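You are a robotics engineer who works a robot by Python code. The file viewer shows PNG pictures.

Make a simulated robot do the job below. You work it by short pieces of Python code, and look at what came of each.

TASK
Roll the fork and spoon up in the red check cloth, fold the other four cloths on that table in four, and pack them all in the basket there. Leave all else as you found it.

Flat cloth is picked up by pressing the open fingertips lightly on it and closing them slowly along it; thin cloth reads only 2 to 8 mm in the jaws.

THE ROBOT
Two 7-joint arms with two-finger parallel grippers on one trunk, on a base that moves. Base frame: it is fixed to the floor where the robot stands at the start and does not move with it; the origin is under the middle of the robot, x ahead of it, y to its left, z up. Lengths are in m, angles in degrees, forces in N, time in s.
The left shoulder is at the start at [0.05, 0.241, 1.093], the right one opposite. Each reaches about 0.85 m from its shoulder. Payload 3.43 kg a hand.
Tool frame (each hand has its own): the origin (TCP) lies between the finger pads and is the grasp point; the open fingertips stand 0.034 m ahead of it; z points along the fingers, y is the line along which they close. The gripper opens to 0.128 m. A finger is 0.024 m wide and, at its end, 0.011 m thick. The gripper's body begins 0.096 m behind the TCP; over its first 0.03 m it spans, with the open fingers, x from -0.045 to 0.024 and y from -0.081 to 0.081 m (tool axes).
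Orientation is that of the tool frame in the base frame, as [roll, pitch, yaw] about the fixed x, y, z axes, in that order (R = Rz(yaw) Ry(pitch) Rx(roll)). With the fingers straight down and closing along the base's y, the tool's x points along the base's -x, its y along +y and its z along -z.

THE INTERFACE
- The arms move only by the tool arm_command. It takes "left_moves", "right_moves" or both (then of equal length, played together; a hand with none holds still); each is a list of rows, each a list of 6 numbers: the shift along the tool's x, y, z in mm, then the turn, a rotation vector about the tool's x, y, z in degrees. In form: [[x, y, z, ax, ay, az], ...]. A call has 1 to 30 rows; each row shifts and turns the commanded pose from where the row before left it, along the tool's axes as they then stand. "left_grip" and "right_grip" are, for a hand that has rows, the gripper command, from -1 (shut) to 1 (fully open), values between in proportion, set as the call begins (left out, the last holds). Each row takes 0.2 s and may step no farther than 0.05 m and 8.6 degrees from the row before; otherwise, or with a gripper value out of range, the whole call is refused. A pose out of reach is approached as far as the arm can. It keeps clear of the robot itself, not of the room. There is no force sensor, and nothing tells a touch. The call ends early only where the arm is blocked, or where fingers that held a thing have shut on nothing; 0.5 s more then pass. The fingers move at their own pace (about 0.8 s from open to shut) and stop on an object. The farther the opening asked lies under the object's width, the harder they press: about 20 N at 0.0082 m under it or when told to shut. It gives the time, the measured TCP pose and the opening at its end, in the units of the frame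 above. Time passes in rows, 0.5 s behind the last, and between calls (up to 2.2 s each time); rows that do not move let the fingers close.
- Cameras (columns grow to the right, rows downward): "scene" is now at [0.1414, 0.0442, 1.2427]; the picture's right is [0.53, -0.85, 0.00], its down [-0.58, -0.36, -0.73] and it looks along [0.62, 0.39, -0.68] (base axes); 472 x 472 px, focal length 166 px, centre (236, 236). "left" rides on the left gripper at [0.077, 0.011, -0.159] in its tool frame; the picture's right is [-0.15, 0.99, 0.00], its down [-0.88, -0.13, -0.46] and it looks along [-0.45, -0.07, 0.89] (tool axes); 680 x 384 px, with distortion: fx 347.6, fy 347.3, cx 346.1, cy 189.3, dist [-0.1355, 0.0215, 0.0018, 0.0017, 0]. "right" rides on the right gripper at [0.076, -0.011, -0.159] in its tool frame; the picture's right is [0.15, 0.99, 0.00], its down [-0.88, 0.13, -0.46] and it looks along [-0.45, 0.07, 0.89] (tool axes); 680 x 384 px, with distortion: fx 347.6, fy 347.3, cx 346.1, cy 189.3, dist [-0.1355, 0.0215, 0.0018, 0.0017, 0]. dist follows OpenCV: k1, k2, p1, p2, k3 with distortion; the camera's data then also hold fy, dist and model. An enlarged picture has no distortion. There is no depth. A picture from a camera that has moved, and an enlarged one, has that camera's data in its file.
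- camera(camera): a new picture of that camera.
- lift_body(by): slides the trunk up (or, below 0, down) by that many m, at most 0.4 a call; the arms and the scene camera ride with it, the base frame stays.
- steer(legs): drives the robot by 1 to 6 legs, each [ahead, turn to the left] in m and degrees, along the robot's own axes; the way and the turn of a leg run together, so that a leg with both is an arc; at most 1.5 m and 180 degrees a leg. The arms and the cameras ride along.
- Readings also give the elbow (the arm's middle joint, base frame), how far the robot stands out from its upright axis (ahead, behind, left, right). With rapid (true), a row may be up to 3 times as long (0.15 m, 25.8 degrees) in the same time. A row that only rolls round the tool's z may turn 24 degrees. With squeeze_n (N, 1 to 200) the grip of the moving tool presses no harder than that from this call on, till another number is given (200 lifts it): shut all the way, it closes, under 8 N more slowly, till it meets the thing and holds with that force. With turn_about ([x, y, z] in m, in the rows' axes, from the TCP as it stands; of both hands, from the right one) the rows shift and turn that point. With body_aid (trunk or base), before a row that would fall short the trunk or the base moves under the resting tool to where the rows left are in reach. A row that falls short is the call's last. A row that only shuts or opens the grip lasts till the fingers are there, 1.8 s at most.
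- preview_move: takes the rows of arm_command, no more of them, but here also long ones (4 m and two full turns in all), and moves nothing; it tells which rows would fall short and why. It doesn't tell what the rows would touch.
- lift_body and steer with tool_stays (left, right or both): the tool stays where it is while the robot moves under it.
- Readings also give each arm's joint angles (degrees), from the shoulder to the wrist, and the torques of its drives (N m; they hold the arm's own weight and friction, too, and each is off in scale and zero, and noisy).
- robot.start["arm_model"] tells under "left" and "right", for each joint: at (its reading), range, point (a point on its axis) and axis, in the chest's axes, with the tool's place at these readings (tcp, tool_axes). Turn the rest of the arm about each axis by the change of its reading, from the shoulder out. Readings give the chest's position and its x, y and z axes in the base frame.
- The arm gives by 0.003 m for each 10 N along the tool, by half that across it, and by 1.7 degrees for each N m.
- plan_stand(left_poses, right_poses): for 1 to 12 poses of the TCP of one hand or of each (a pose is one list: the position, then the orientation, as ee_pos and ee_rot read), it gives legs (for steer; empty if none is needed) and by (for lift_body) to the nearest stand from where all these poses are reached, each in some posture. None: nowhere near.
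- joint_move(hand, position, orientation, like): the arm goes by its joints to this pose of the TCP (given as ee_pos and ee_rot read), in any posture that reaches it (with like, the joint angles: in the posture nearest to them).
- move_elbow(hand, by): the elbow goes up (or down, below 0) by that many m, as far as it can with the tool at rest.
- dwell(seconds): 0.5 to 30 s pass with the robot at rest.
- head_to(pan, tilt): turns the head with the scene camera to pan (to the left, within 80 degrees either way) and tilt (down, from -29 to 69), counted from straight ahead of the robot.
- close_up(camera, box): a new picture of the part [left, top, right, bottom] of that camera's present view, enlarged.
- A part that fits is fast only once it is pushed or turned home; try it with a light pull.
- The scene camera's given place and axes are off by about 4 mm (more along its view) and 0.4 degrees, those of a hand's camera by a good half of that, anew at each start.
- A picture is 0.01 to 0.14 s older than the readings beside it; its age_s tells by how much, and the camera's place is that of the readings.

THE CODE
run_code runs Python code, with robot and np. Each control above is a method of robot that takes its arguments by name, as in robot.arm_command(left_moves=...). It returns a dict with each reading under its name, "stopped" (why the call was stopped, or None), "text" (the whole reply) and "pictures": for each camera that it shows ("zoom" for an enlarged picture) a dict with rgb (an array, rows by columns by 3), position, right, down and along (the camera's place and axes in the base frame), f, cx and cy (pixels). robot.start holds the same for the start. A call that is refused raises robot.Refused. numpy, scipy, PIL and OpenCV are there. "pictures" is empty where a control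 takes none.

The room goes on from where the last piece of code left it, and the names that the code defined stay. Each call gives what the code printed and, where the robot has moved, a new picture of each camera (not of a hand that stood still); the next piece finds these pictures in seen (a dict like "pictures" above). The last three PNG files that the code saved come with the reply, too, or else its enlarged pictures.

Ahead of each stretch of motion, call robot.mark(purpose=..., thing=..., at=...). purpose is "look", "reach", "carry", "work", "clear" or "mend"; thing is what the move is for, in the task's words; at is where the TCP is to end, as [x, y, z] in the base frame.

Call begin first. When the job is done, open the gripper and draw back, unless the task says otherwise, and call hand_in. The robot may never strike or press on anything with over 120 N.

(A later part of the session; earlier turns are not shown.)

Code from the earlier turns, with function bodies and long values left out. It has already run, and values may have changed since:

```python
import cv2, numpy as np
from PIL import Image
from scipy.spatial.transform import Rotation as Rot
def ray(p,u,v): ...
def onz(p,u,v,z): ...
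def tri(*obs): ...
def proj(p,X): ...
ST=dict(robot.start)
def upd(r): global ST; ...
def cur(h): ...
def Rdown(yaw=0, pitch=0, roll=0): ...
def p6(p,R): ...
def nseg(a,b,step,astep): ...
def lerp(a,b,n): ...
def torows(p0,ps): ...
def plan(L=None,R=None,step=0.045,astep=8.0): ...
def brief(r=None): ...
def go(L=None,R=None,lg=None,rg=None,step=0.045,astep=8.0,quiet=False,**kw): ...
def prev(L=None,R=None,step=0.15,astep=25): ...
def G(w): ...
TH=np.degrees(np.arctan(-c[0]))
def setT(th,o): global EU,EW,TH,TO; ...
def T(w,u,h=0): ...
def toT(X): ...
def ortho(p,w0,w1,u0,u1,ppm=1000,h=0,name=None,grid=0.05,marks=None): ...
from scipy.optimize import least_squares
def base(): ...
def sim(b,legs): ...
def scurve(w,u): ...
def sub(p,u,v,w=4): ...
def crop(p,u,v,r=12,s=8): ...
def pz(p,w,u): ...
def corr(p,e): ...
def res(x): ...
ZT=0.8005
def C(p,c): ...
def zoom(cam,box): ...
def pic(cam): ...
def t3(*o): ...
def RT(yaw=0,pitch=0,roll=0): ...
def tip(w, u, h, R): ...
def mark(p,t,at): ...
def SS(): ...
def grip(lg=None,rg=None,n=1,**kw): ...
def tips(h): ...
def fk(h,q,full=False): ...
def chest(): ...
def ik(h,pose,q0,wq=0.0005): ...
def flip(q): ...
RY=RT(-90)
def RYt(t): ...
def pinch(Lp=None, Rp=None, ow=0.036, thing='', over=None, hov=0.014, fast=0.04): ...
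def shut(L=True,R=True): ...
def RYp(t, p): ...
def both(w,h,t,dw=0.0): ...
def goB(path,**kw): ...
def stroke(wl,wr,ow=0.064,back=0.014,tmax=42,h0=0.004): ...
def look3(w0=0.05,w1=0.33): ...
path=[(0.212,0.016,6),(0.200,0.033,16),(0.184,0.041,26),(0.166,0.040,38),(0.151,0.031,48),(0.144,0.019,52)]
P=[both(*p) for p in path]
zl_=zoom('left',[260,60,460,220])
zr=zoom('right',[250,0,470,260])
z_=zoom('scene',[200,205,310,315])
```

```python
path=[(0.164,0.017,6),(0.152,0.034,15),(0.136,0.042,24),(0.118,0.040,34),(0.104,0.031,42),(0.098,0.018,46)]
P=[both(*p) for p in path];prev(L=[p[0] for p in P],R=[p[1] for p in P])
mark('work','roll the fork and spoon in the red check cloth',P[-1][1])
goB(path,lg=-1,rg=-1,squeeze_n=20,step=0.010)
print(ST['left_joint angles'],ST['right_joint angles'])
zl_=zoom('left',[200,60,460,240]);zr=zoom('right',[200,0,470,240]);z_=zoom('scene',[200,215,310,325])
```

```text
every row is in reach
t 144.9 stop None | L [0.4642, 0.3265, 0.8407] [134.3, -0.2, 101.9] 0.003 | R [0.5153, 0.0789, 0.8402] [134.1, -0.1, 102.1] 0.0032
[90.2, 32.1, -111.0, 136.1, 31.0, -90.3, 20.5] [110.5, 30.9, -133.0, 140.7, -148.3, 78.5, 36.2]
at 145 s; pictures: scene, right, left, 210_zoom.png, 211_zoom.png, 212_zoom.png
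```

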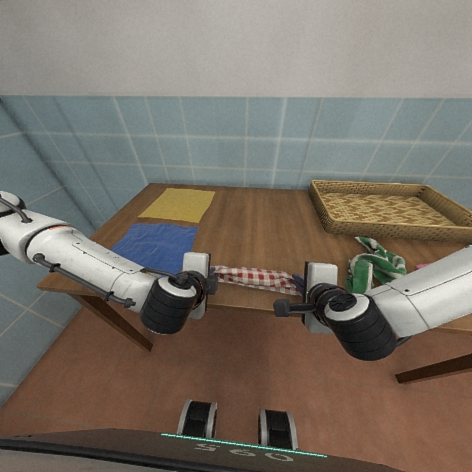

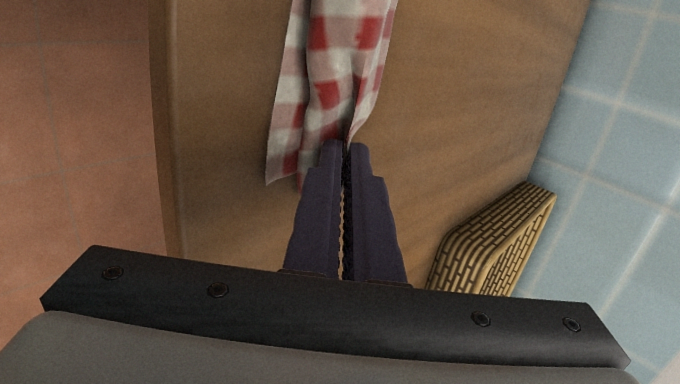

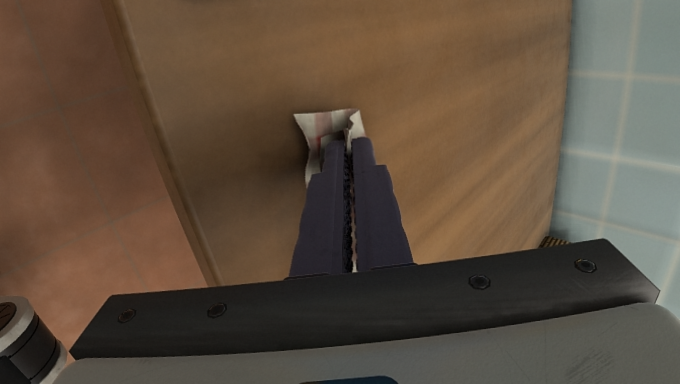

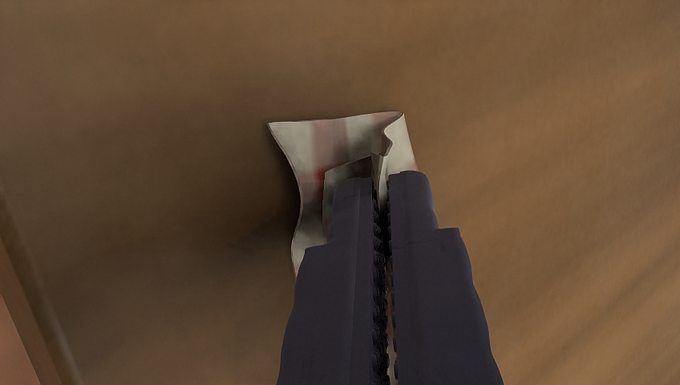

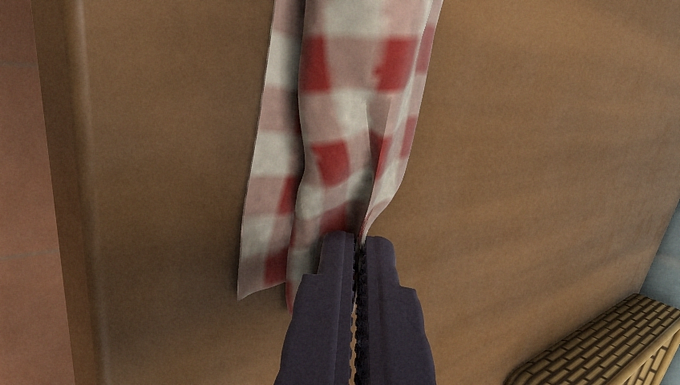

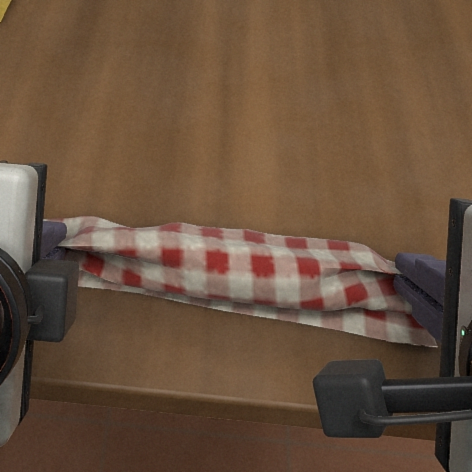

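```python
mark('clear','the roll',both(0.11,0.06,0)[1])
goB([(0.096,0.018,44),(0.094,0.018,41),(0.084,0.026,34),(0.082,0.044,22),(0.11,0.06,0)],lg=G(0.020),rg=G(0.020),step=[0.01,0.01,0.010,0.012,0.02])
z=zoom('scene',[190,215,320,345]);l=pic('left');r_=pic('right')
Image.fromarray(np.hstack([ortho([p],0.0,0.2,0.0,0.38,ppm=1500,h=0.008,grid=0.05) for p in(z,l,r_)])).save('o.png')
z_=zoom('scene',[195,220,315,340]);Image.fromarray(z_['rgb']).save('a.png')
zl_=zoom('left',[260,60,460,220]);zr=zoom('right',[250,0,470,260])
Image.fromarray(np.hstack([zl_['rgb'],zr['rgb']])).save('b.png')
```

```text
t 147.2 stop None | L [0.4988, 0.3338, 0.8949] [179.9, 0.1, 101.7] 0.0201 | R [0.5509, 0.0875, 0.8944] [-179.9, 0.1, 101.6] 0.0201
at 147 s; pictures: scene, right, left, o.png, a.png, b.png
```

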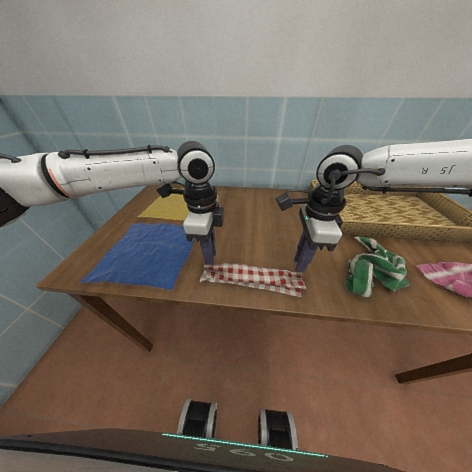

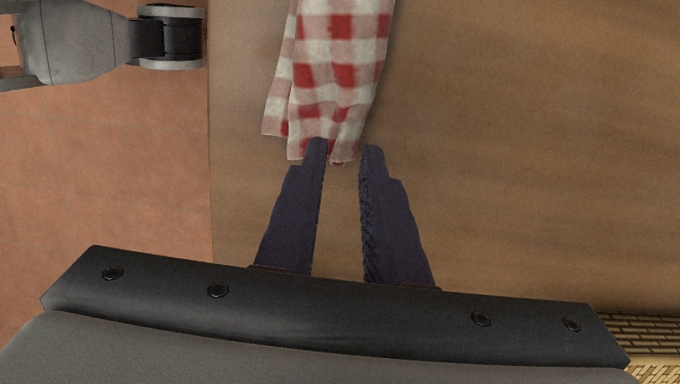

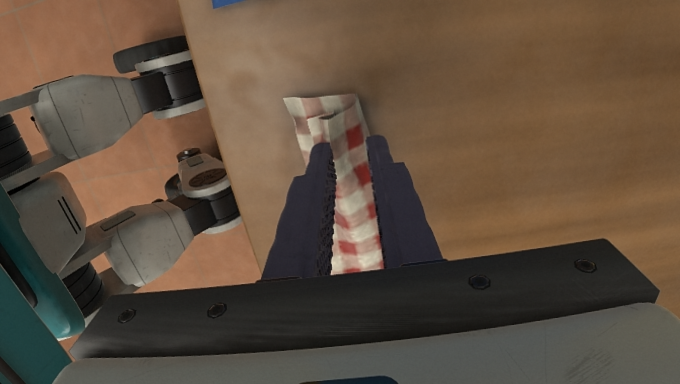

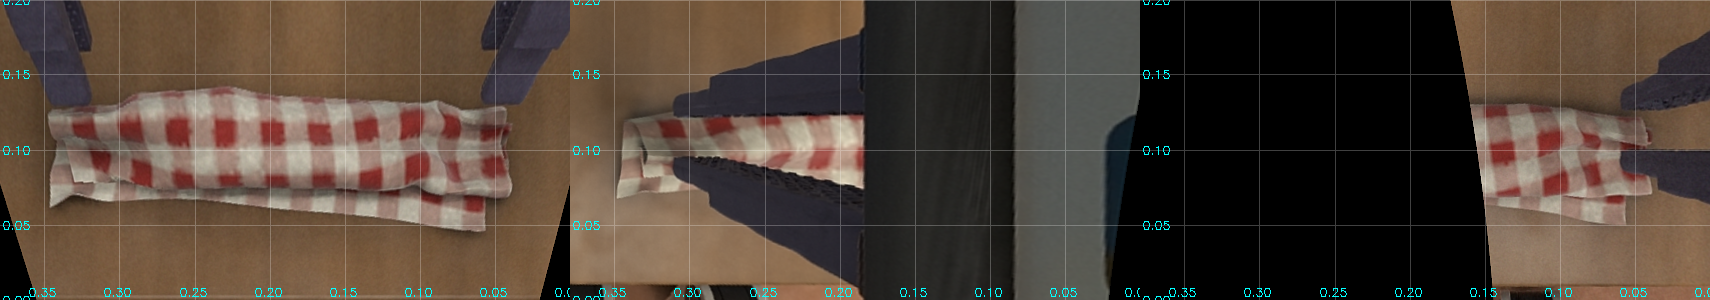

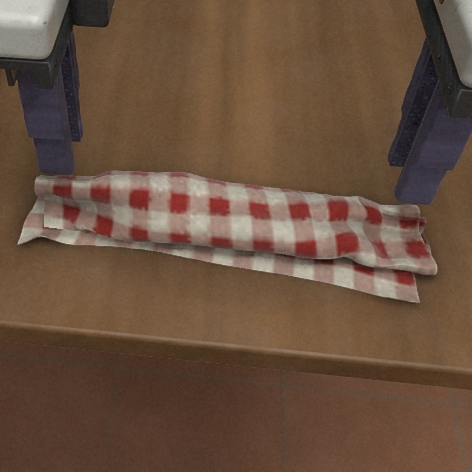

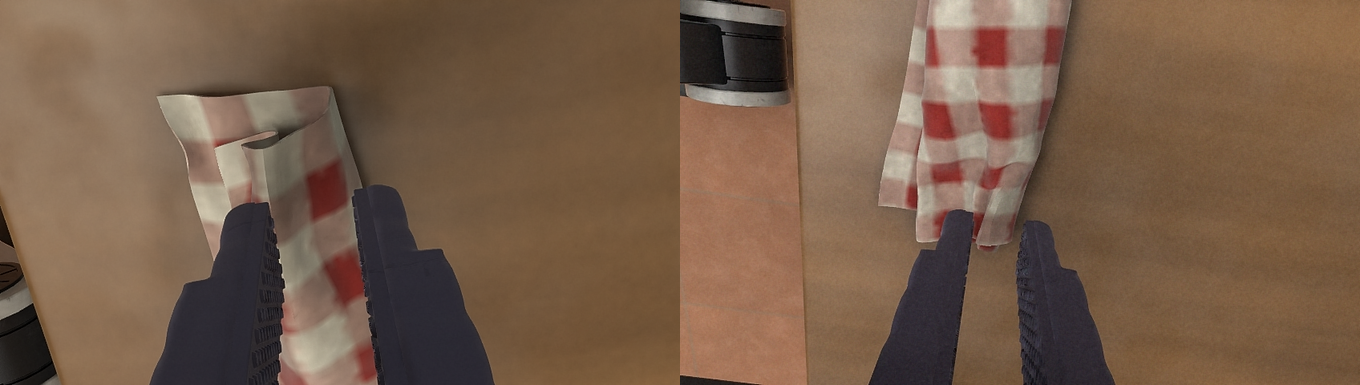

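```python
def route(w,u,s1=0.05,head=None,a0=70):
    tg=T(w,u);b=base();hd=TH if head is None else head
    du=u-toT([b[0],b[1],0])[1]
    mk=lambda v:[[s1,v[1]],[v[0],0],[s1,hd-b[2]-v[1]]]
    def f(v):
        e=sim(b,mk(v))[-1];return [e[0]-tg[0],e[1]-tg[1]]
    v=least_squares(f,[abs(du),np.sign(du)*a0]).x
    return [[float(a),float(c)] for a,c in mk(v)]
def where(): print('base',toT([*ST['chest position'][:2],ZT])[:2],round(base()[2]-TH,1))
legs=route(-0.29,0.565,s1=0.03);print(legs)
mark('reach','the blue cloth (drive to it)',T(0.17,0.44,0.09))
r=upd(robot.steer(legs=legs));brief();where()
```

```text
[[0.03, 84.29454026095794], [0.3236680643301867, 0.0], [0.03, -85.26027325461041]]
t 156.6 stop None | L [0.4874, 0.6999, 0.8943] [179.7, 0.1, 101.9] 0.0201 | R [0.5398, 0.4535, 0.8943] [179.9, 0.2, 101.7] 0.0201
base [-0.2911  0.565 ] 1.2
at 157 s; pictures: scene, right, left
```

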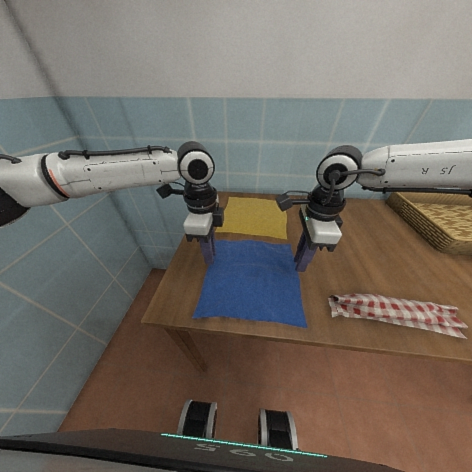

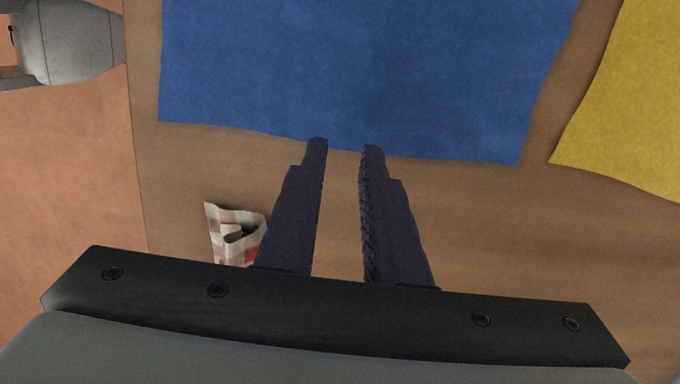

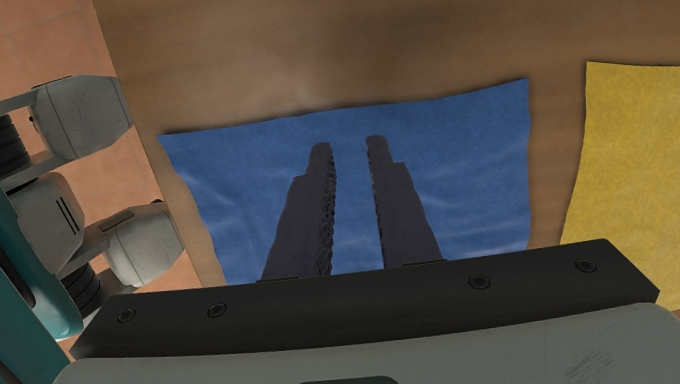

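```python
s=SS()
print('L',[toT(onz(s['left'],u,v,ZT+.001))[:2] for u,v in[(158,135),(528,79),(587,61)]])
print('R',[toT(onz(s['right'],u,v,ZT+.001))[:2] for u,v in[(158,121),(517,166),(548,162)]])
zr=zoom('right',[190,190,290,270])
ze=zoom('scene',[320,280,380,340])
z=zoom('scene',[180,190,330,340])
ortho([z],0.0,0.68,0.36,0.80,ppm=1200,h=0.001,name='o.png')
Image.fromarray(zr['rgb']).save('a.png');Image.fromarray(ze['rgb']).save('b.png')
```

```text
L [array([0.0252, 0.6971]), array([0.3106, 0.6983]), array([0.3572, 0.7075])]
R [array([0.0311, 0.4148]), array([0.3188, 0.418 ]), array([0.3445, 0.4257])]
at 157 s; pictures: o.png, a.png, b.png
```

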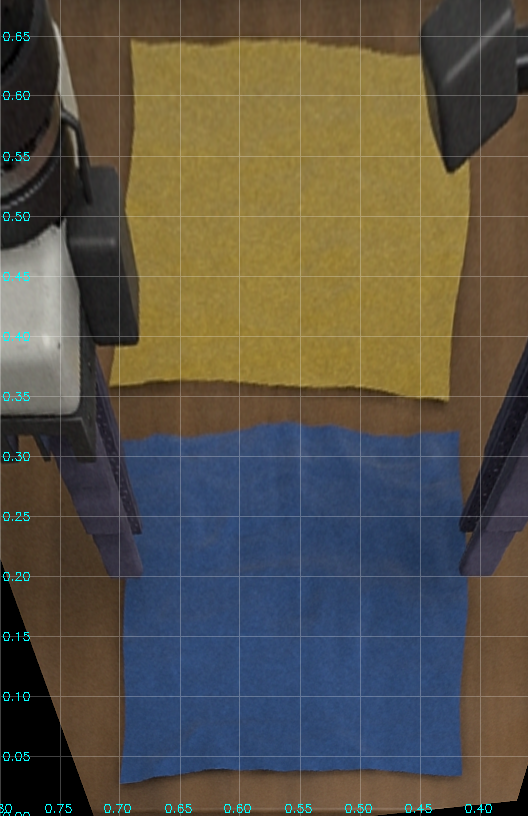

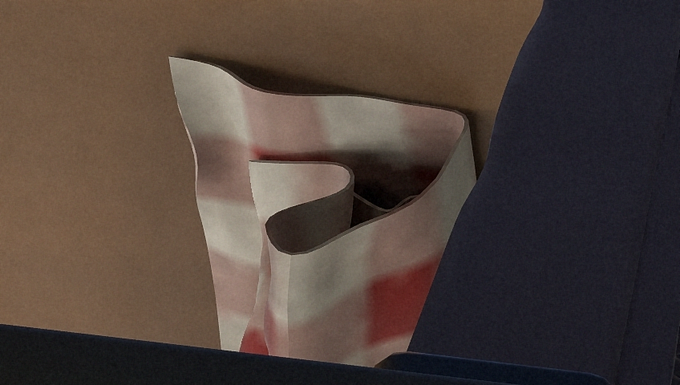

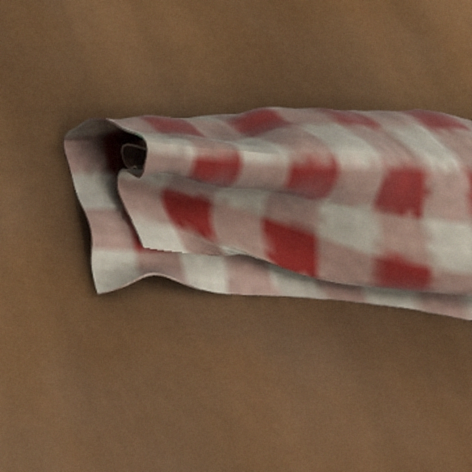

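```python
Lp=(0.293,0.677,-0.001,RY);Rp=(0.296,0.439,-0.001,RY)
prev(L=[tip(*Lp)],R=[tip(*Rp)])
mark('reach','the far corners of the blue cloth',tip(*Rp))
go(L=[tip(0.285,0.678,0.03,RY)],R=[tip(0.288,0.439,0.03,RY)],lg=G(0.034),rg=G(0.034),squeeze_n=20,step=0.035,quiet=True)
pinch(Lp,Rp,0.034,'the far corners of the blue cloth',fast=0.02)
shut()
zl_=zoom('left',[260,70,440,230]);zr=zoom('right',[260,70,440,230])
```

```text
every row is in reach
pressed [array([0.2935, 0.6774, 0.001 ]), array([0.2964, 0.4386, 0.0008])]
t 162.1 stop None | L [0.6062, 0.7228, 0.8354] [-179.9, 0.3, 101.8] 0.0023 | R [0.6564, 0.4901, 0.8353] [179.8, -0.2, 101.7] 0.0021
at 162 s; pictures: scene, right, left, 231_zoom.png, 232_zoom.png
```

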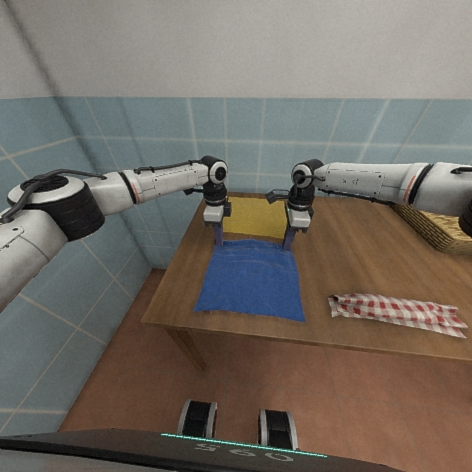

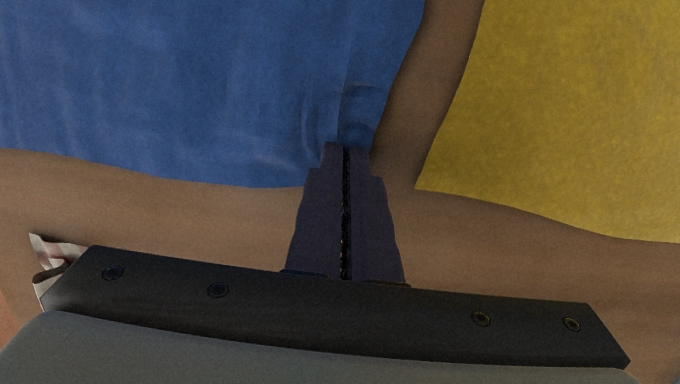

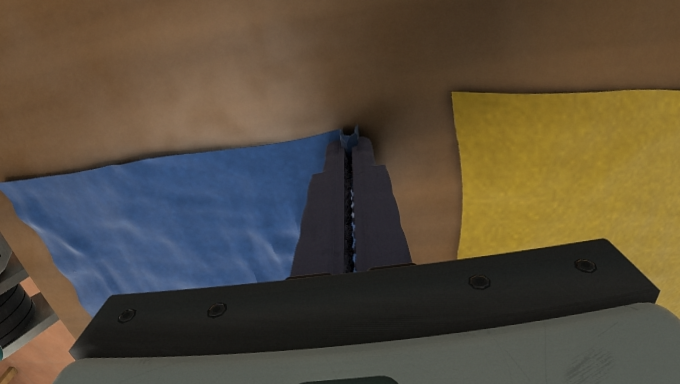

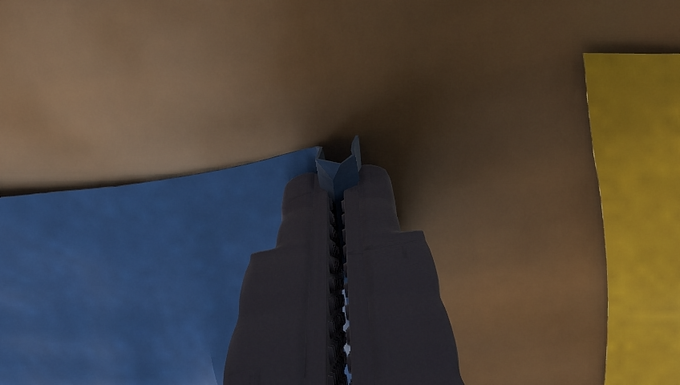

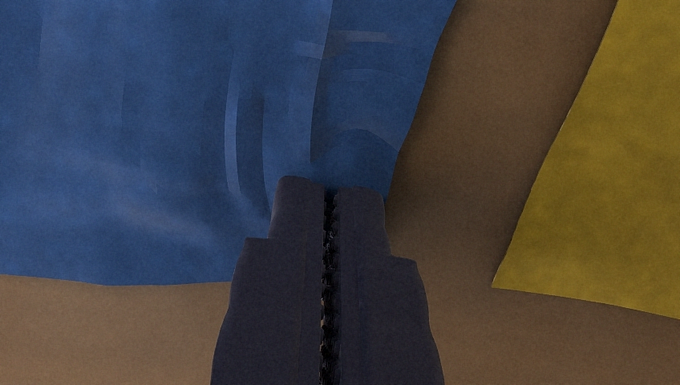

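```python
def cmask(rgb,col):
    hsv=cv2.cvtColor(np.ascontiguousarray(rgb),cv2.COLOR_RGB2HSV);H,S_,V=hsv[...,0].astype(int),hsv[...,1],hsv[...,2]
    if col=='blue': return (H>95)&(H<117)&(S_>110)&(V>40)
    if col=='yellow': return (H>19)&(H<32)&(S_>130)&(V>70)
z=zoom('scene',[180,200,330,350])
o=ortho([z],0.0,0.34,0.36,0.76,ppm=1000,h=0.001,grid=0);m=cmask(o,'blue')
for u in(0.68,0.62,0.56,0.5,0.44):
    c=np.where(m[:,int((0.76-u)*1000)])[0];print(u,0.34-c.max()/1000)
def foldpts(a,b,t1,hend=0.028):
    f=(a+b)/2;L=abs(a-f);sg=np.sign(b-a)
    fr=[(-0.86,0.17),(-0.5,0.54),(-0.16,0.82),(0.16,0.84),(0.52,0.64),(0.84,None)]
    return [(f+sg*x*L,hend if y is None else y*L,t1*(x+1)/1.84) for x,y in fr]
pts=foldpts(0.295,0.043+0.037,20);print(np.round(pts,3))
Lw=[tip(w-0.003,0.677,h,RYt(t)) for w,h,t in pts];Rw=[tip(w+0.002,0.437,h,RYt(t)) for w,h,t in pts]
prev(L=Lw,R=Rw)
mark('work','fold the blue cloth in half',Rw[-1])
r=go(L=Lw,R=Rw,step=0.019)
z=zoom('scene',[180,215,330,365])
ortho([z],-0.02,0.25,0.36,0.76,ppm=1500,h=0.001,name='o.png');
Image.fromarray(z['rgb']).save('a.png')
```

```text
0.68 0.049000000000000044
0.62 0.05600000000000005
0.56 0.05400000000000005
0.5 0.05400000000000005
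0.44 0.049000000000000044
[[ 0.28   0.018  1.522]
 [ 0.241  0.058  5.435]
 [ 0.205  0.088  9.13 ]
 [ 0.17   0.09  12.609]
 [ 0.132  0.069 16.522]
 [ 0.097  0.028 20.   ]]
every row is in reach
t 165.9 stop None | L [0.3981, 0.6791, 0.8582] [160.0, -0.1, 101.9] 0.0023 | R [0.4537, 0.4453, 0.8596] [160.1, -0.1, 102.2] 0.0019
at 166 s; pictures: scene, right, left, o.png, a.png
```

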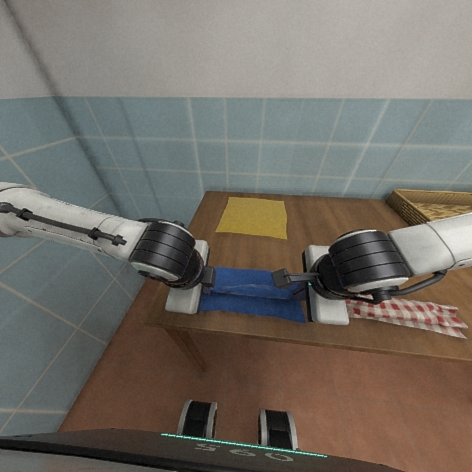

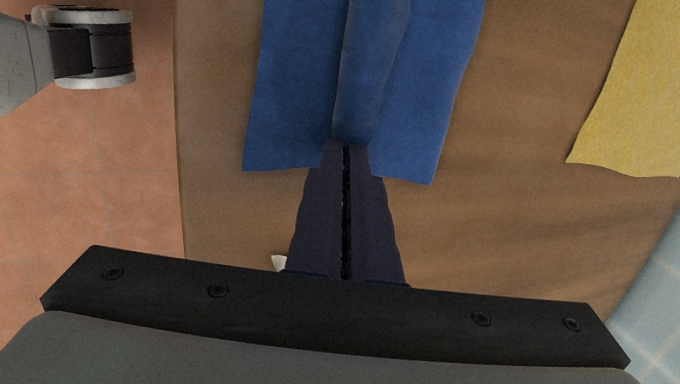

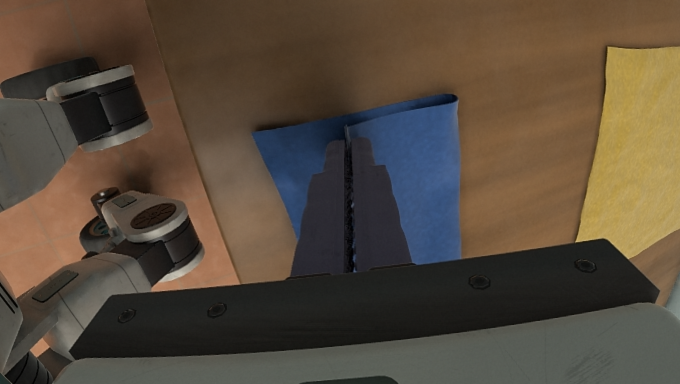

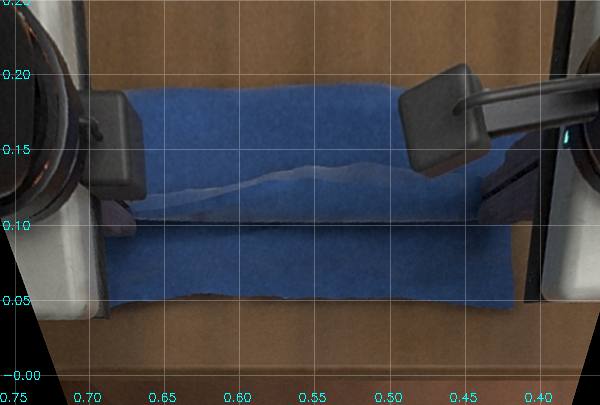

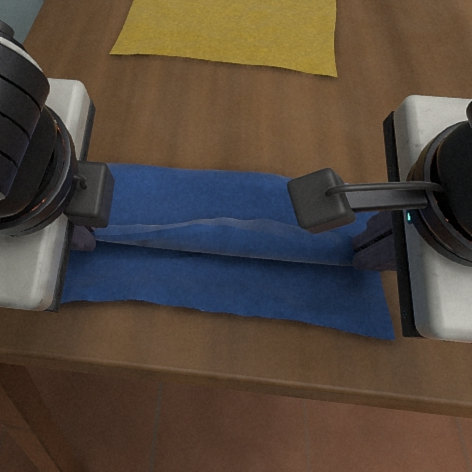

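```python
Lw=[tip(0.081,0.679,0.010,RYt(18))];Rw=[tip(0.083,0.436,0.010,RYt(18))]
mark('work','fold the blue cloth in half',Rw[-1])
r=go(L=Lw,R=Rw,step=0.012)
grip(G(0.026),G(0.026),squeeze_n=20)
z=zoom('scene',[190,235,320,365])
zl_=zoom('left',[240,70,480,230]);zr=zoom('right',[230,0,490,200])
```

```text
t 166.8 stop None | L [0.3876, 0.6783, 0.8424] [161.9, -0.1, 101.8] 0.0023 | R [0.4391, 0.4419, 0.8431] [161.8, 0.0, 102.1] 0.0019
t 167.6 stop None | L [0.3872, 0.6795, 0.8422] [161.9, -0.1, 101.8] 0.0262 | R [0.4394, 0.4408, 0.843] [161.8, 0.0, 101.5] 0.0258
at 168 s; pictures: scene, right, left, 241_zoom.png, 242_zoom.png, 243_zoom.png
```

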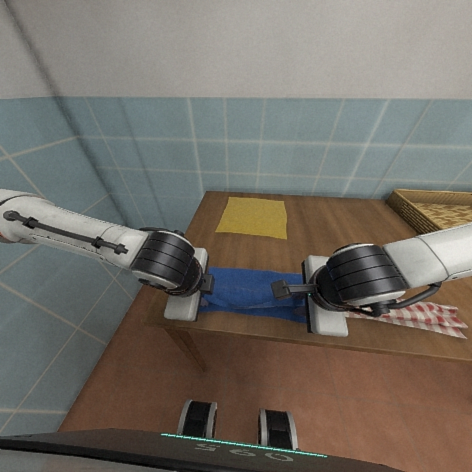

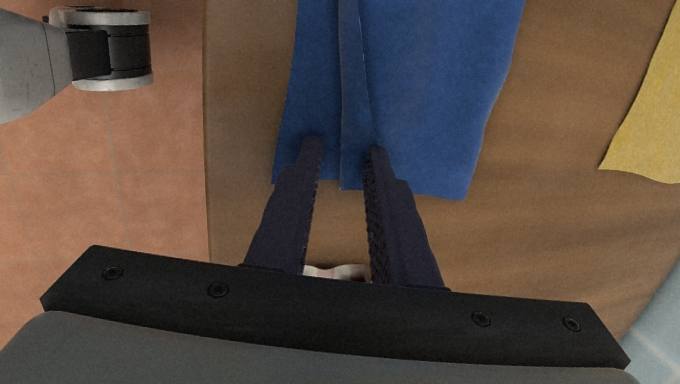

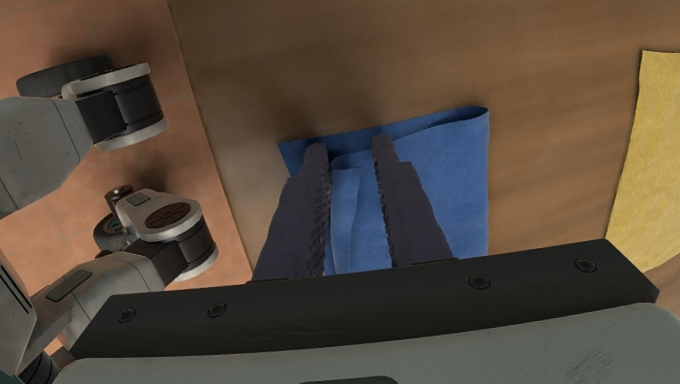

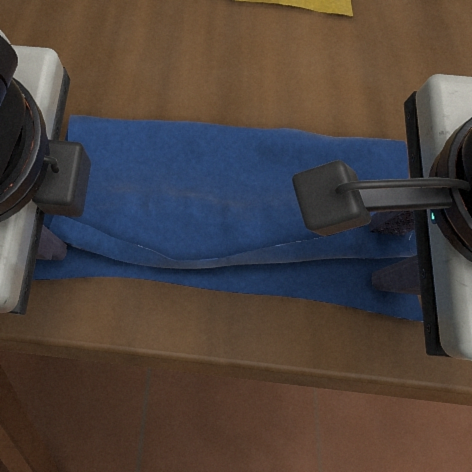

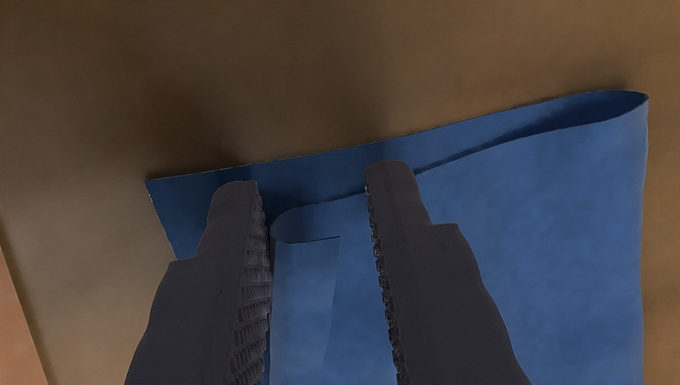

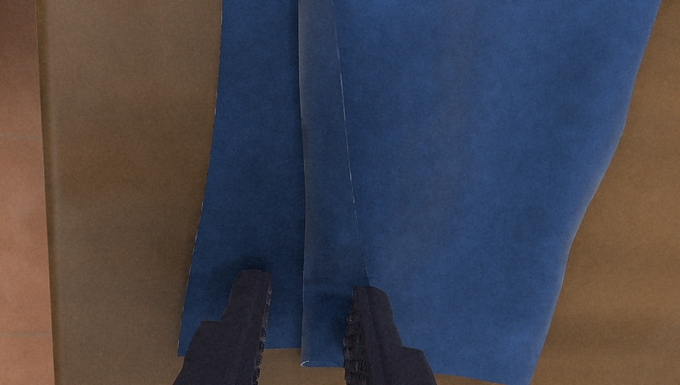

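```python
print([toT(onz(zl_,u,v,ZT+h)) for u,v,h in[(340,238,.007),(272,225,.004),(146,180,.001),(648,95,.004)]])
print([toT(onz(zr,u,v,ZT+h)) for u,v,h in[(368,280,.007),(302,364,.004),(178,356,.001)]])
Lw=[tip(0.087,0.668,0.009,RYt(8)),tip(0.085,0.666,0.0038,RYt(0)),tip(0.036,0.676,0.0042,RYt(0)),tip(0.030,0.678,0.03,RYt(0))]
Rw=[tip(0.091,0.438,0.009,RYt(8)),tip(0.089,0.440,0.0038,RYt(0)),tip(0.038,0.432,0.0042,RYt(0)),tip(0.032,0.432,0.03,RYt(0))]
prev(L=Lw,R=Rw)
mark('work','smooth the edge of the blue cloth',Rw[-1])
r=go(L=Lw,R=Rw,step=[0.012,0.005,0.012,0.02])
z=zoom('scene',[180,225,330,375])
ortho([z],-0.02,0.25,0.36,0.76,ppm=1500,h=0.001,name='o.png');
```

```text
[array([0.0892, 0.6692, 0.007 ]), array([0.0722, 0.6766, 0.004 ]), array([0.0435, 0.6954, 0.001 ]), array([0.1876, 0.6859, 0.004 ])]
[array([0.1057, 0.4452, 0.007 ]), array([0.0876, 0.4115, 0.004 ]), array([0.0438, 0.414 , 0.001 ])]
every row is in reach
t 170.4 stop None | L [0.3474, 0.6697, 0.8653] [179.9, 0.1, 101.8] 0.0262 | R [0.4, 0.4294, 0.8647] [-179.9, 0.0, 102.0] 0.0258
at 170 s; pictures: scene, right, left, o.png
```

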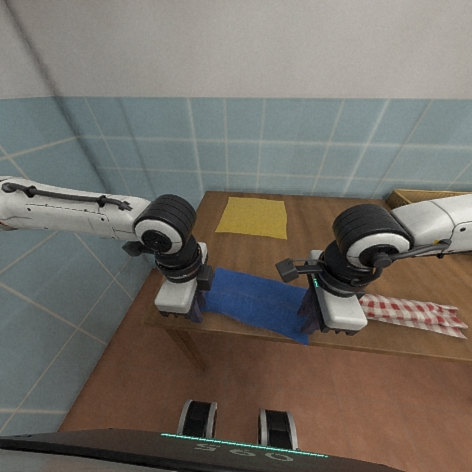

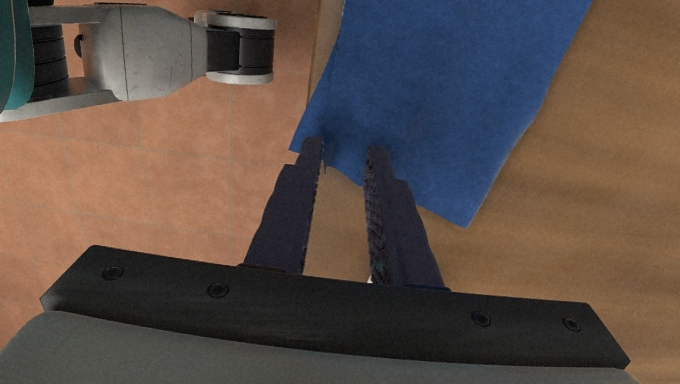

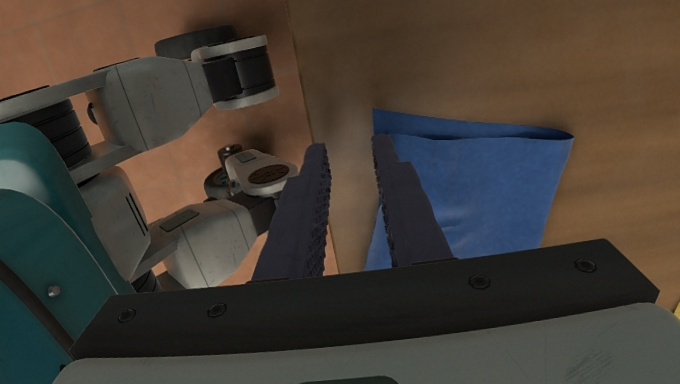

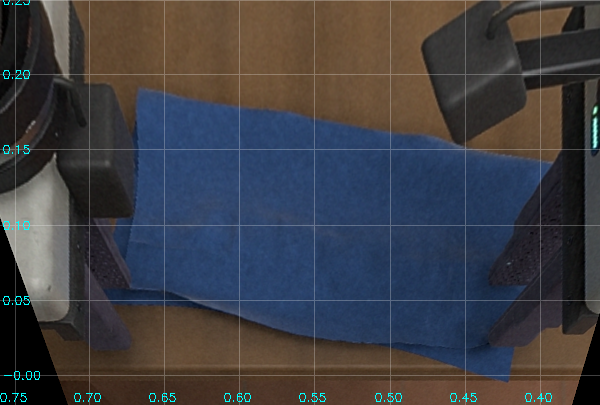

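```python
s=SS()
zl_=zoom('left',[350,80,600,250]);zr=zoom('right',[270,100,500,250])
a=ortho([s['left']],-0.03,0.22,0.56,0.76,ppm=2500,h=0.002,grid=0.02);b=ortho([s['right']],-0.03,0.22,0.34,0.54,ppm=2500,h=0.002,grid=0.02)
Image.fromarray(np.hstack([a,b])).save('o.png')
Image.fromarray(zr['rgb']).save('a.png')
```

```text
at 170 s; pictures: o.png, a.png
```

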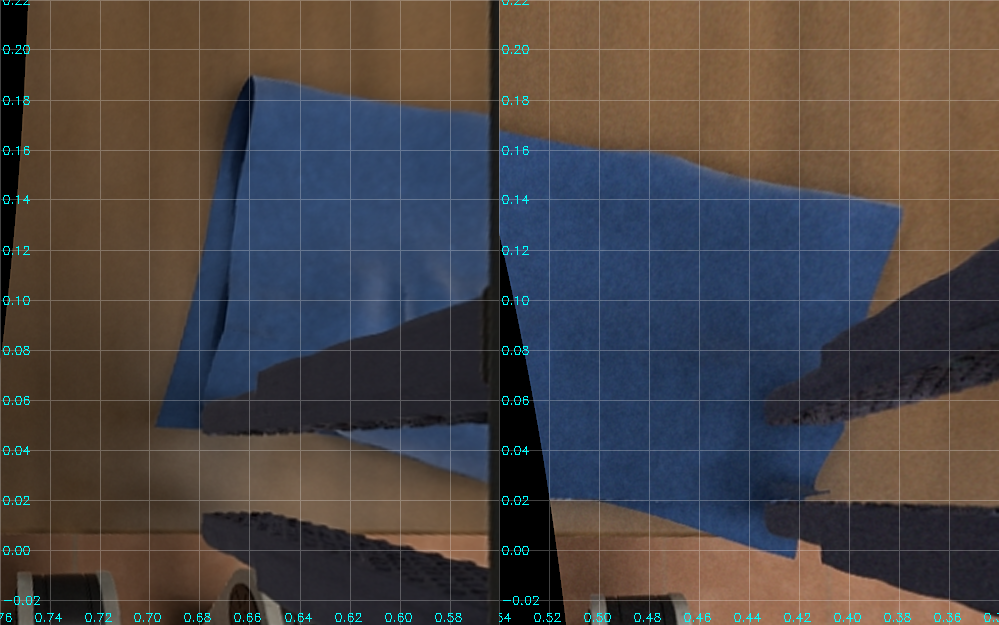

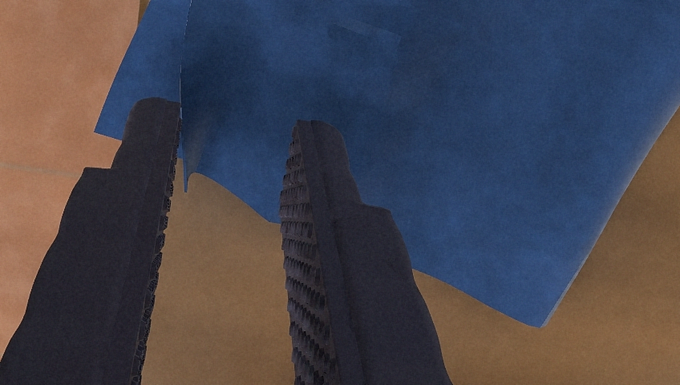

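```python
from scipy.spatial import cKDTree
def boxpts(x0,x1,y0,y1,z0,z1,d=0.012):
    g=[np.linspace(a,b,max(2,int(abs(b-a)/d)+1)) for a,b in((x0,x1),(y0,y1),(z0,z1))]
    return np.stack(np.meshgrid(*g),-1).reshape(-1,3)
def handpts(h):
    cy=0.011 if h=='left' else -0.011
    cyl=boxpts(-.048,.048,-.048,.048,-0.29,-0.15);cyl=cyl[np.hypot(cyl[:,0],cyl[:,1])<0.05]
    return np.vstack([boxpts(-.045,.024,-.081,.081,-0.15,-0.096),cyl,boxpts(-.075,-.045,-.02,.02,-.19,-.14),boxpts(0.04,0.106,cy-.022,cy+.022,-.19,-.15),boxpts(-.012,.012,-.035,.035,-.096,.034)])
HP={h:handpts(h) for h in('left','right')}
def gap(a,b): return cKDTree(a[1].apply(HP['left'])+a[0]).query(b[1].apply(HP['right'])+b[0])[0].min()
def pathgap(L,R):
    a,b=cur('left'),cur('right');out=[]
    for i in range(max(len(L),len(R))):
        l=L[min(i,len(L)-1)];r=R[min(i,len(R)-1)];l=(np.array(l[0]),l[1]);r=(np.array(r[0]),r[1])
        out.append(round(min(gap(x,y) for x,y in zip(lerp(a,l,6),lerp(b,r,6))),3));a,b=l,r
    return out
print('check',gap(tip(.25,.257,.02,RYp(40,8)),tip(.25,.137,.02,RYp(40,-8))))
def tiltR(R,dirv,t): # lean the hand body toward table direction dirv=(dw,du) by t degrees
    d=dirv[0]*EW+dirv[1]*EU;d=d/np.linalg.norm(d);return Rot.from_rotvec(np.cross([0,0,1],d)*np.radians(t))*R
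YB=-193
RN,RF=RT(YB,-12),RT(YB,12)
Ln=(0.072,0.660,0.0025,RN);Rf_=(0.160,0.645,0.0025,RF)
Lw=[tip(0.045,0.672,0.05,RT(-125,-4)),tip(0.070,0.662,0.035,RN),tip(Ln[0],Ln[1],0.016,RN)]
Rw=[tip(0.10,0.47,0.055,RT(-135,5)),tip(0.162,0.63,0.04,RF),tip(Rf_[0],Rf_[1],0.016,RF)]
print(pathgap(Lw,Rw))
dv=(-0.19,-0.98)
prev(L=Lw+[tip(0.05,0.56,0.09,tiltR(RN,dv,6)),tip(0.028,0.452,0.012,tiltR(RN,dv,14))],R=Rw+[tip(0.14,0.535,0.09,tiltR(RF,dv,6)),tip(0.121,0.424,0.012,tiltR(RF,dv,14))])
```

```text
check 0.0038969755434508637
[np.float64(0.025), np.float64(0.002), np.float64(0.002)]
left hand would fall short: row 8 (row 8: the arm would meet the robot's body; short by 0.016 m and 1.0 degrees; no clear posture reaches the last pose from here; it does with the tool turned by [-21.0, -19.0, -9.0] degrees about the base axes; with body_aid the robot looks for a place from which the rows are in reach)
at 170 s; pictures: scene
```

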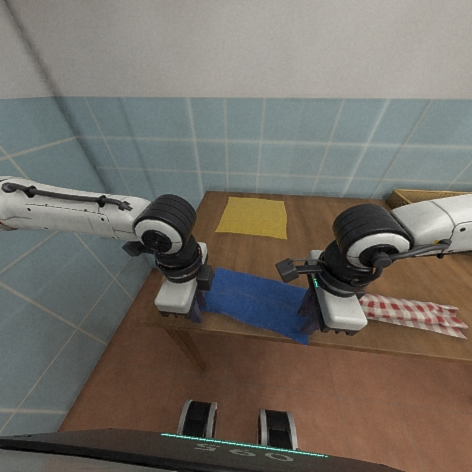

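```python
for dw,pn,pf,tl in[(0,-4,20,10),(0.04,-10,14,12),(0.06,-12,12,14)]:
    RN,RF=RT(YB,pn),RT(YB,pf)
    Lw=[tip(0.045+dw,0.672,0.05,RT(-125,-4)),tip(0.070+dw,0.662,0.035,RN),tip(0.072+dw,0.66,0.003,RN),tip(0.05+dw,0.56,0.09,tiltR(RN,dv,6)),tip(0.028+dw,0.452,0.012,tiltR(RN,dv,tl)),tip(0.02+dw,0.41,0.008,RN)]
    Rw=[tip(0.10+dw,0.47,0.055,RT(-135,5)),tip(0.162+dw,0.63,0.04,RF),tip(0.16+dw,0.645,0.003,RF),tip(0.14+dw,0.535,0.09,tiltR(RF,dv,6)),tip(0.121+dw,0.424,0.012,tiltR(RF,dv,tl)),tip(0.11+dw,0.385,0.008,RF)]
    print(dw,pathgap(Lw,Rw));prev(L=Lw,R=Rw)
```

```text
0 [np.float64(0.025), np.float64(0.002), np.float64(0.001), np.float64(0.001), np.float64(0.004), np.float64(0.004)]
every row is in reach
0.04 [np.float64(0.025), np.float64(0.001), np.float64(0.002), np.float64(0.003), np.float64(0.004), np.float64(0.004)]
every row is in reach
0.06 [np.float64(0.025), np.float64(0.002), np.float64(0.002), np.float64(0.003), np.float64(0.004), np.float64(0.005)]
every row is in reach
at 170 s; pictures: scene
```

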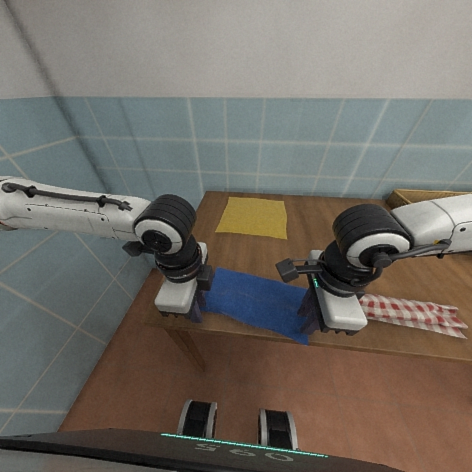

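```python
RN,RF=RT(YB,-6),RT(YB,19)
Ln=(0.074,0.660,0.0012,RN);Rf_=(0.158,0.646,0.0038,RF)
Lw=[tip(0.045,0.672,0.05,RT(-125,-3)),tip(0.072,0.662,0.035,RN),tip(Ln[0],Ln[1],0.016,RN)]
Rw=[tip(0.10,0.47,0.055,RT(-135,8)),tip(0.162,0.632,0.04,RF),tip(Rf_[0],Rf_[1],0.018,RF)]
prev(L=Lw+[tip(0.05,0.56,0.09,tiltR(RN,dv,5)),tip(0.028,0.452,0.012,tiltR(RN,dv,10))],R=Rw+[tip(0.14,0.535,0.09,tiltR(RF,dv,5)),tip(0.121,0.424,0.012,tiltR(RF,dv,10))])
mark('reach','the left edge of the blue cloth',tip(*Rf_))
go(L=Lw+[tip(*Ln)],R=Rw+[tip(*Rf_)],lg=G(0.036),rg=G(0.036),step=[0.04,0.04,0.015,0.007])
print(tips('left'),tips('right'))
zl_=zoom('left',[220,40,480,230]);zr=zoom('right',[220,40,480,230])
```

```text
every row is in reach
t 174.9 stop None | L [0.3902, 0.661, 0.8368] [-179.9, -5.8, -1.0] 0.0361 | R [0.4897, 0.6642, 0.838] [179.8, 19.0, -1.1] 0.0359
[0.0735 0.6599 0.0025] [0.1574 0.6457 0.0054]
at 175 s; pictures: scene, right, left, 259_zoom.png, 260_zoom.png
```

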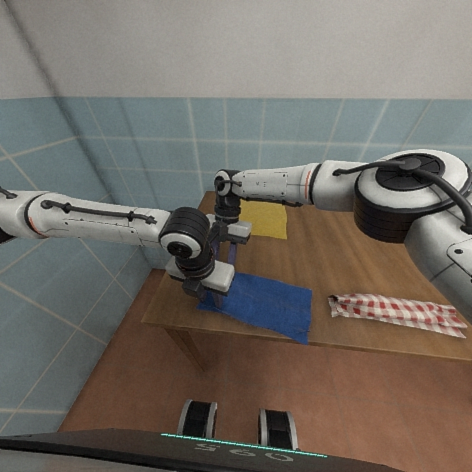

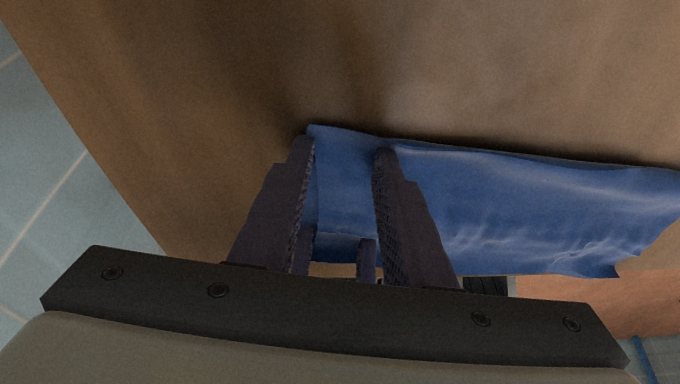

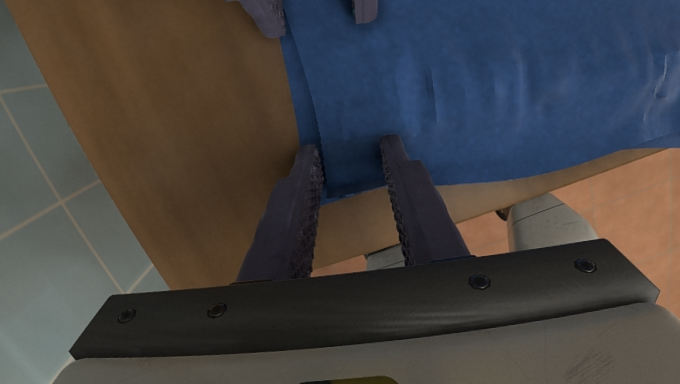

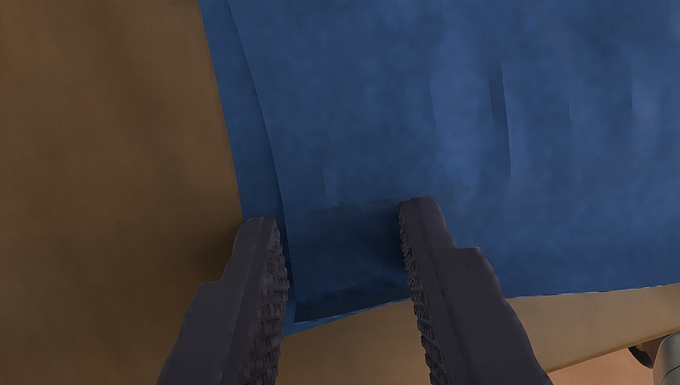

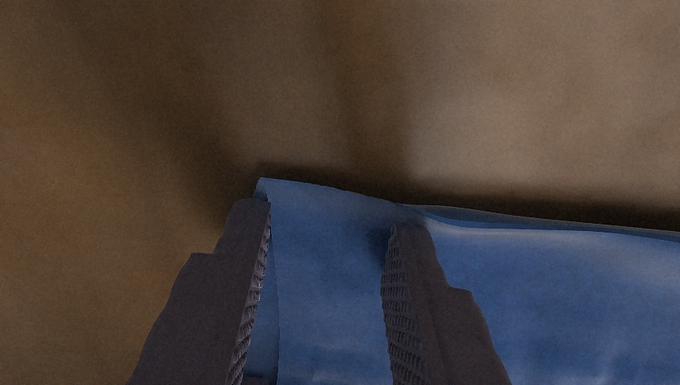

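```python
shut()
z=zoom('scene',[180,225,330,375])
ortho([z],-0.03,0.25,0.34,0.76,ppm=1500,h=0.002,name='o.png');
zl_=zoom('left',[220,0,480,230]);zr=zoom('right',[220,70,480,260])
Image.fromarray(np.hstack([zl_['rgb'],zr['rgb']])).save('a.png')
```

```text
t 180.0 stop None | L [0.3908, 0.6609, 0.8368] [-179.8, -5.6, -1.2] 0.0023 | R [0.4899, 0.6645, 0.8374] [179.9, 19.4, -1.4] 0.0
at 180 s; pictures: scene, right, left, o.png, a.png
```

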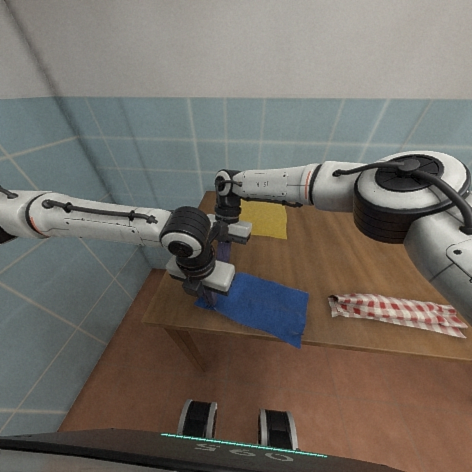

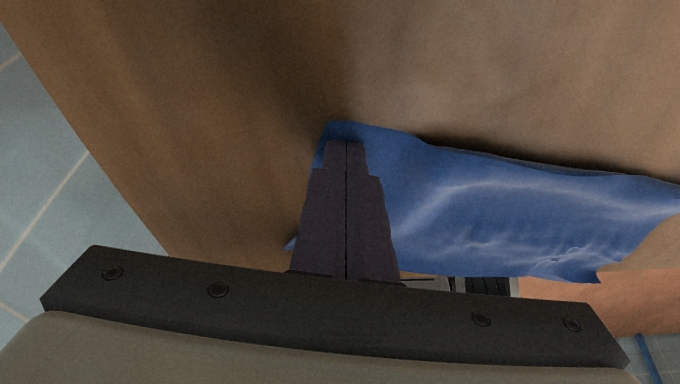

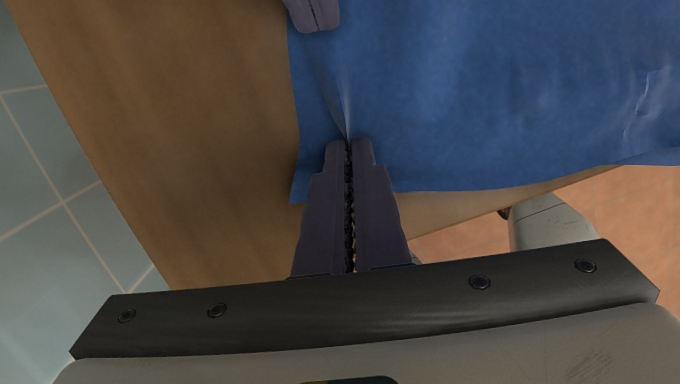

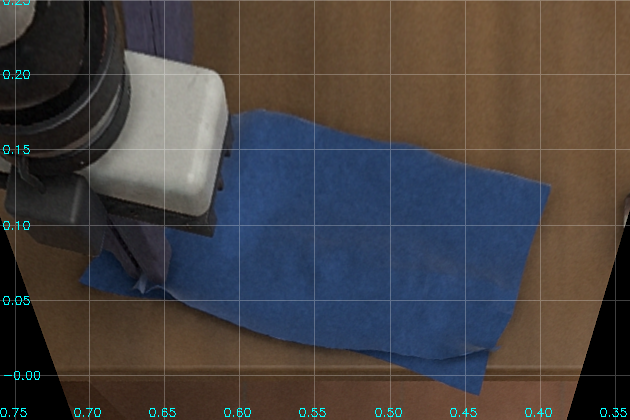

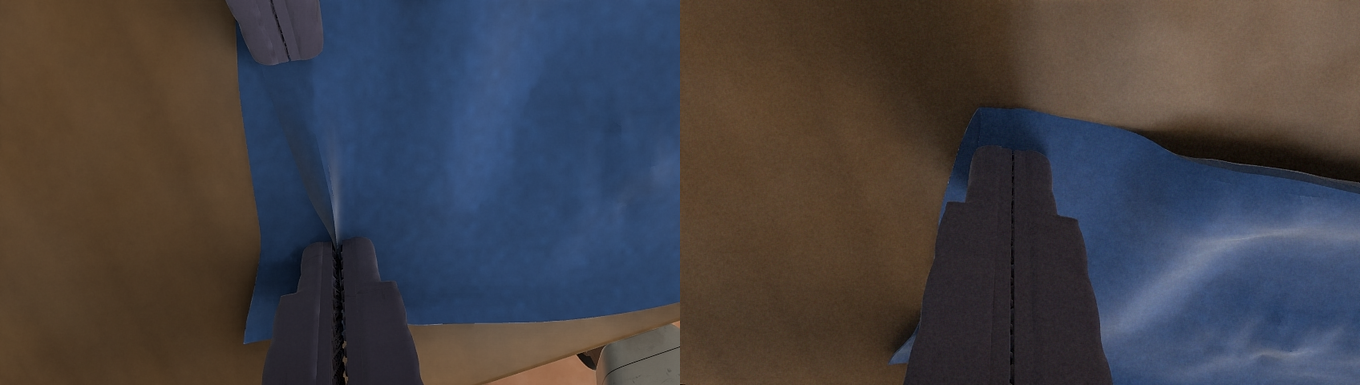

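```python
s=SS()
print([toT(onz(s['left'],u,v,ZT+.001))[:2] for u,v in[(289,204),(300,140),(288,40)]],toT(onz(s['right'],331,121,ZT+.002))[:2])
Lw=[tip(0.076,0.662,0.006,RN),tip(0.079,0.676,0.006,RN)]
mark('mend','the left edge of the blue cloth',Lw[-1])
go(L=Lw,step=0.008)
go(L=[tip(0.079,0.677,0.007,RN),tip(0.079,0.678,0.009,RN),tip(0.078,0.674,0.028,RN)],R=[tip(0.158,0.646,0.012,RF),tip(0.158,0.646,0.02,RF),tip(0.158,0.645,0.030,RF)],lg=G(0.04),rg=G(0.04),squeeze_n=20,step=0.012)
l=pic('left');r_=pic('right')
Image.fromarray(np.hstack([ortho([p],0.02,0.22,0.58,0.76,ppm=2500,h=0.002,grid=0.02) for p in(l,r_)])).save('o.png')
```

```text
[array([0.0584, 0.7062]), array([0.094 , 0.6824]), array([0.1485, 0.6659])] [0.1835 0.6514]
t 181.0 stop None | L [0.3913, 0.6782, 0.838] [179.8, -6.3, -1.2] 0.0023 | R [0.4899, 0.6645, 0.8374] [179.9, 19.4, -1.4] 0.0
t 182.2 stop None | L [0.392, 0.6757, 0.8629] [-179.8, -5.7, -1.2] 0.0403 | R [0.4902, 0.6638, 0.861] [180.0, 18.9, -0.9] 0.0401
at 182 s; pictures: scene, right, left, o.png
```

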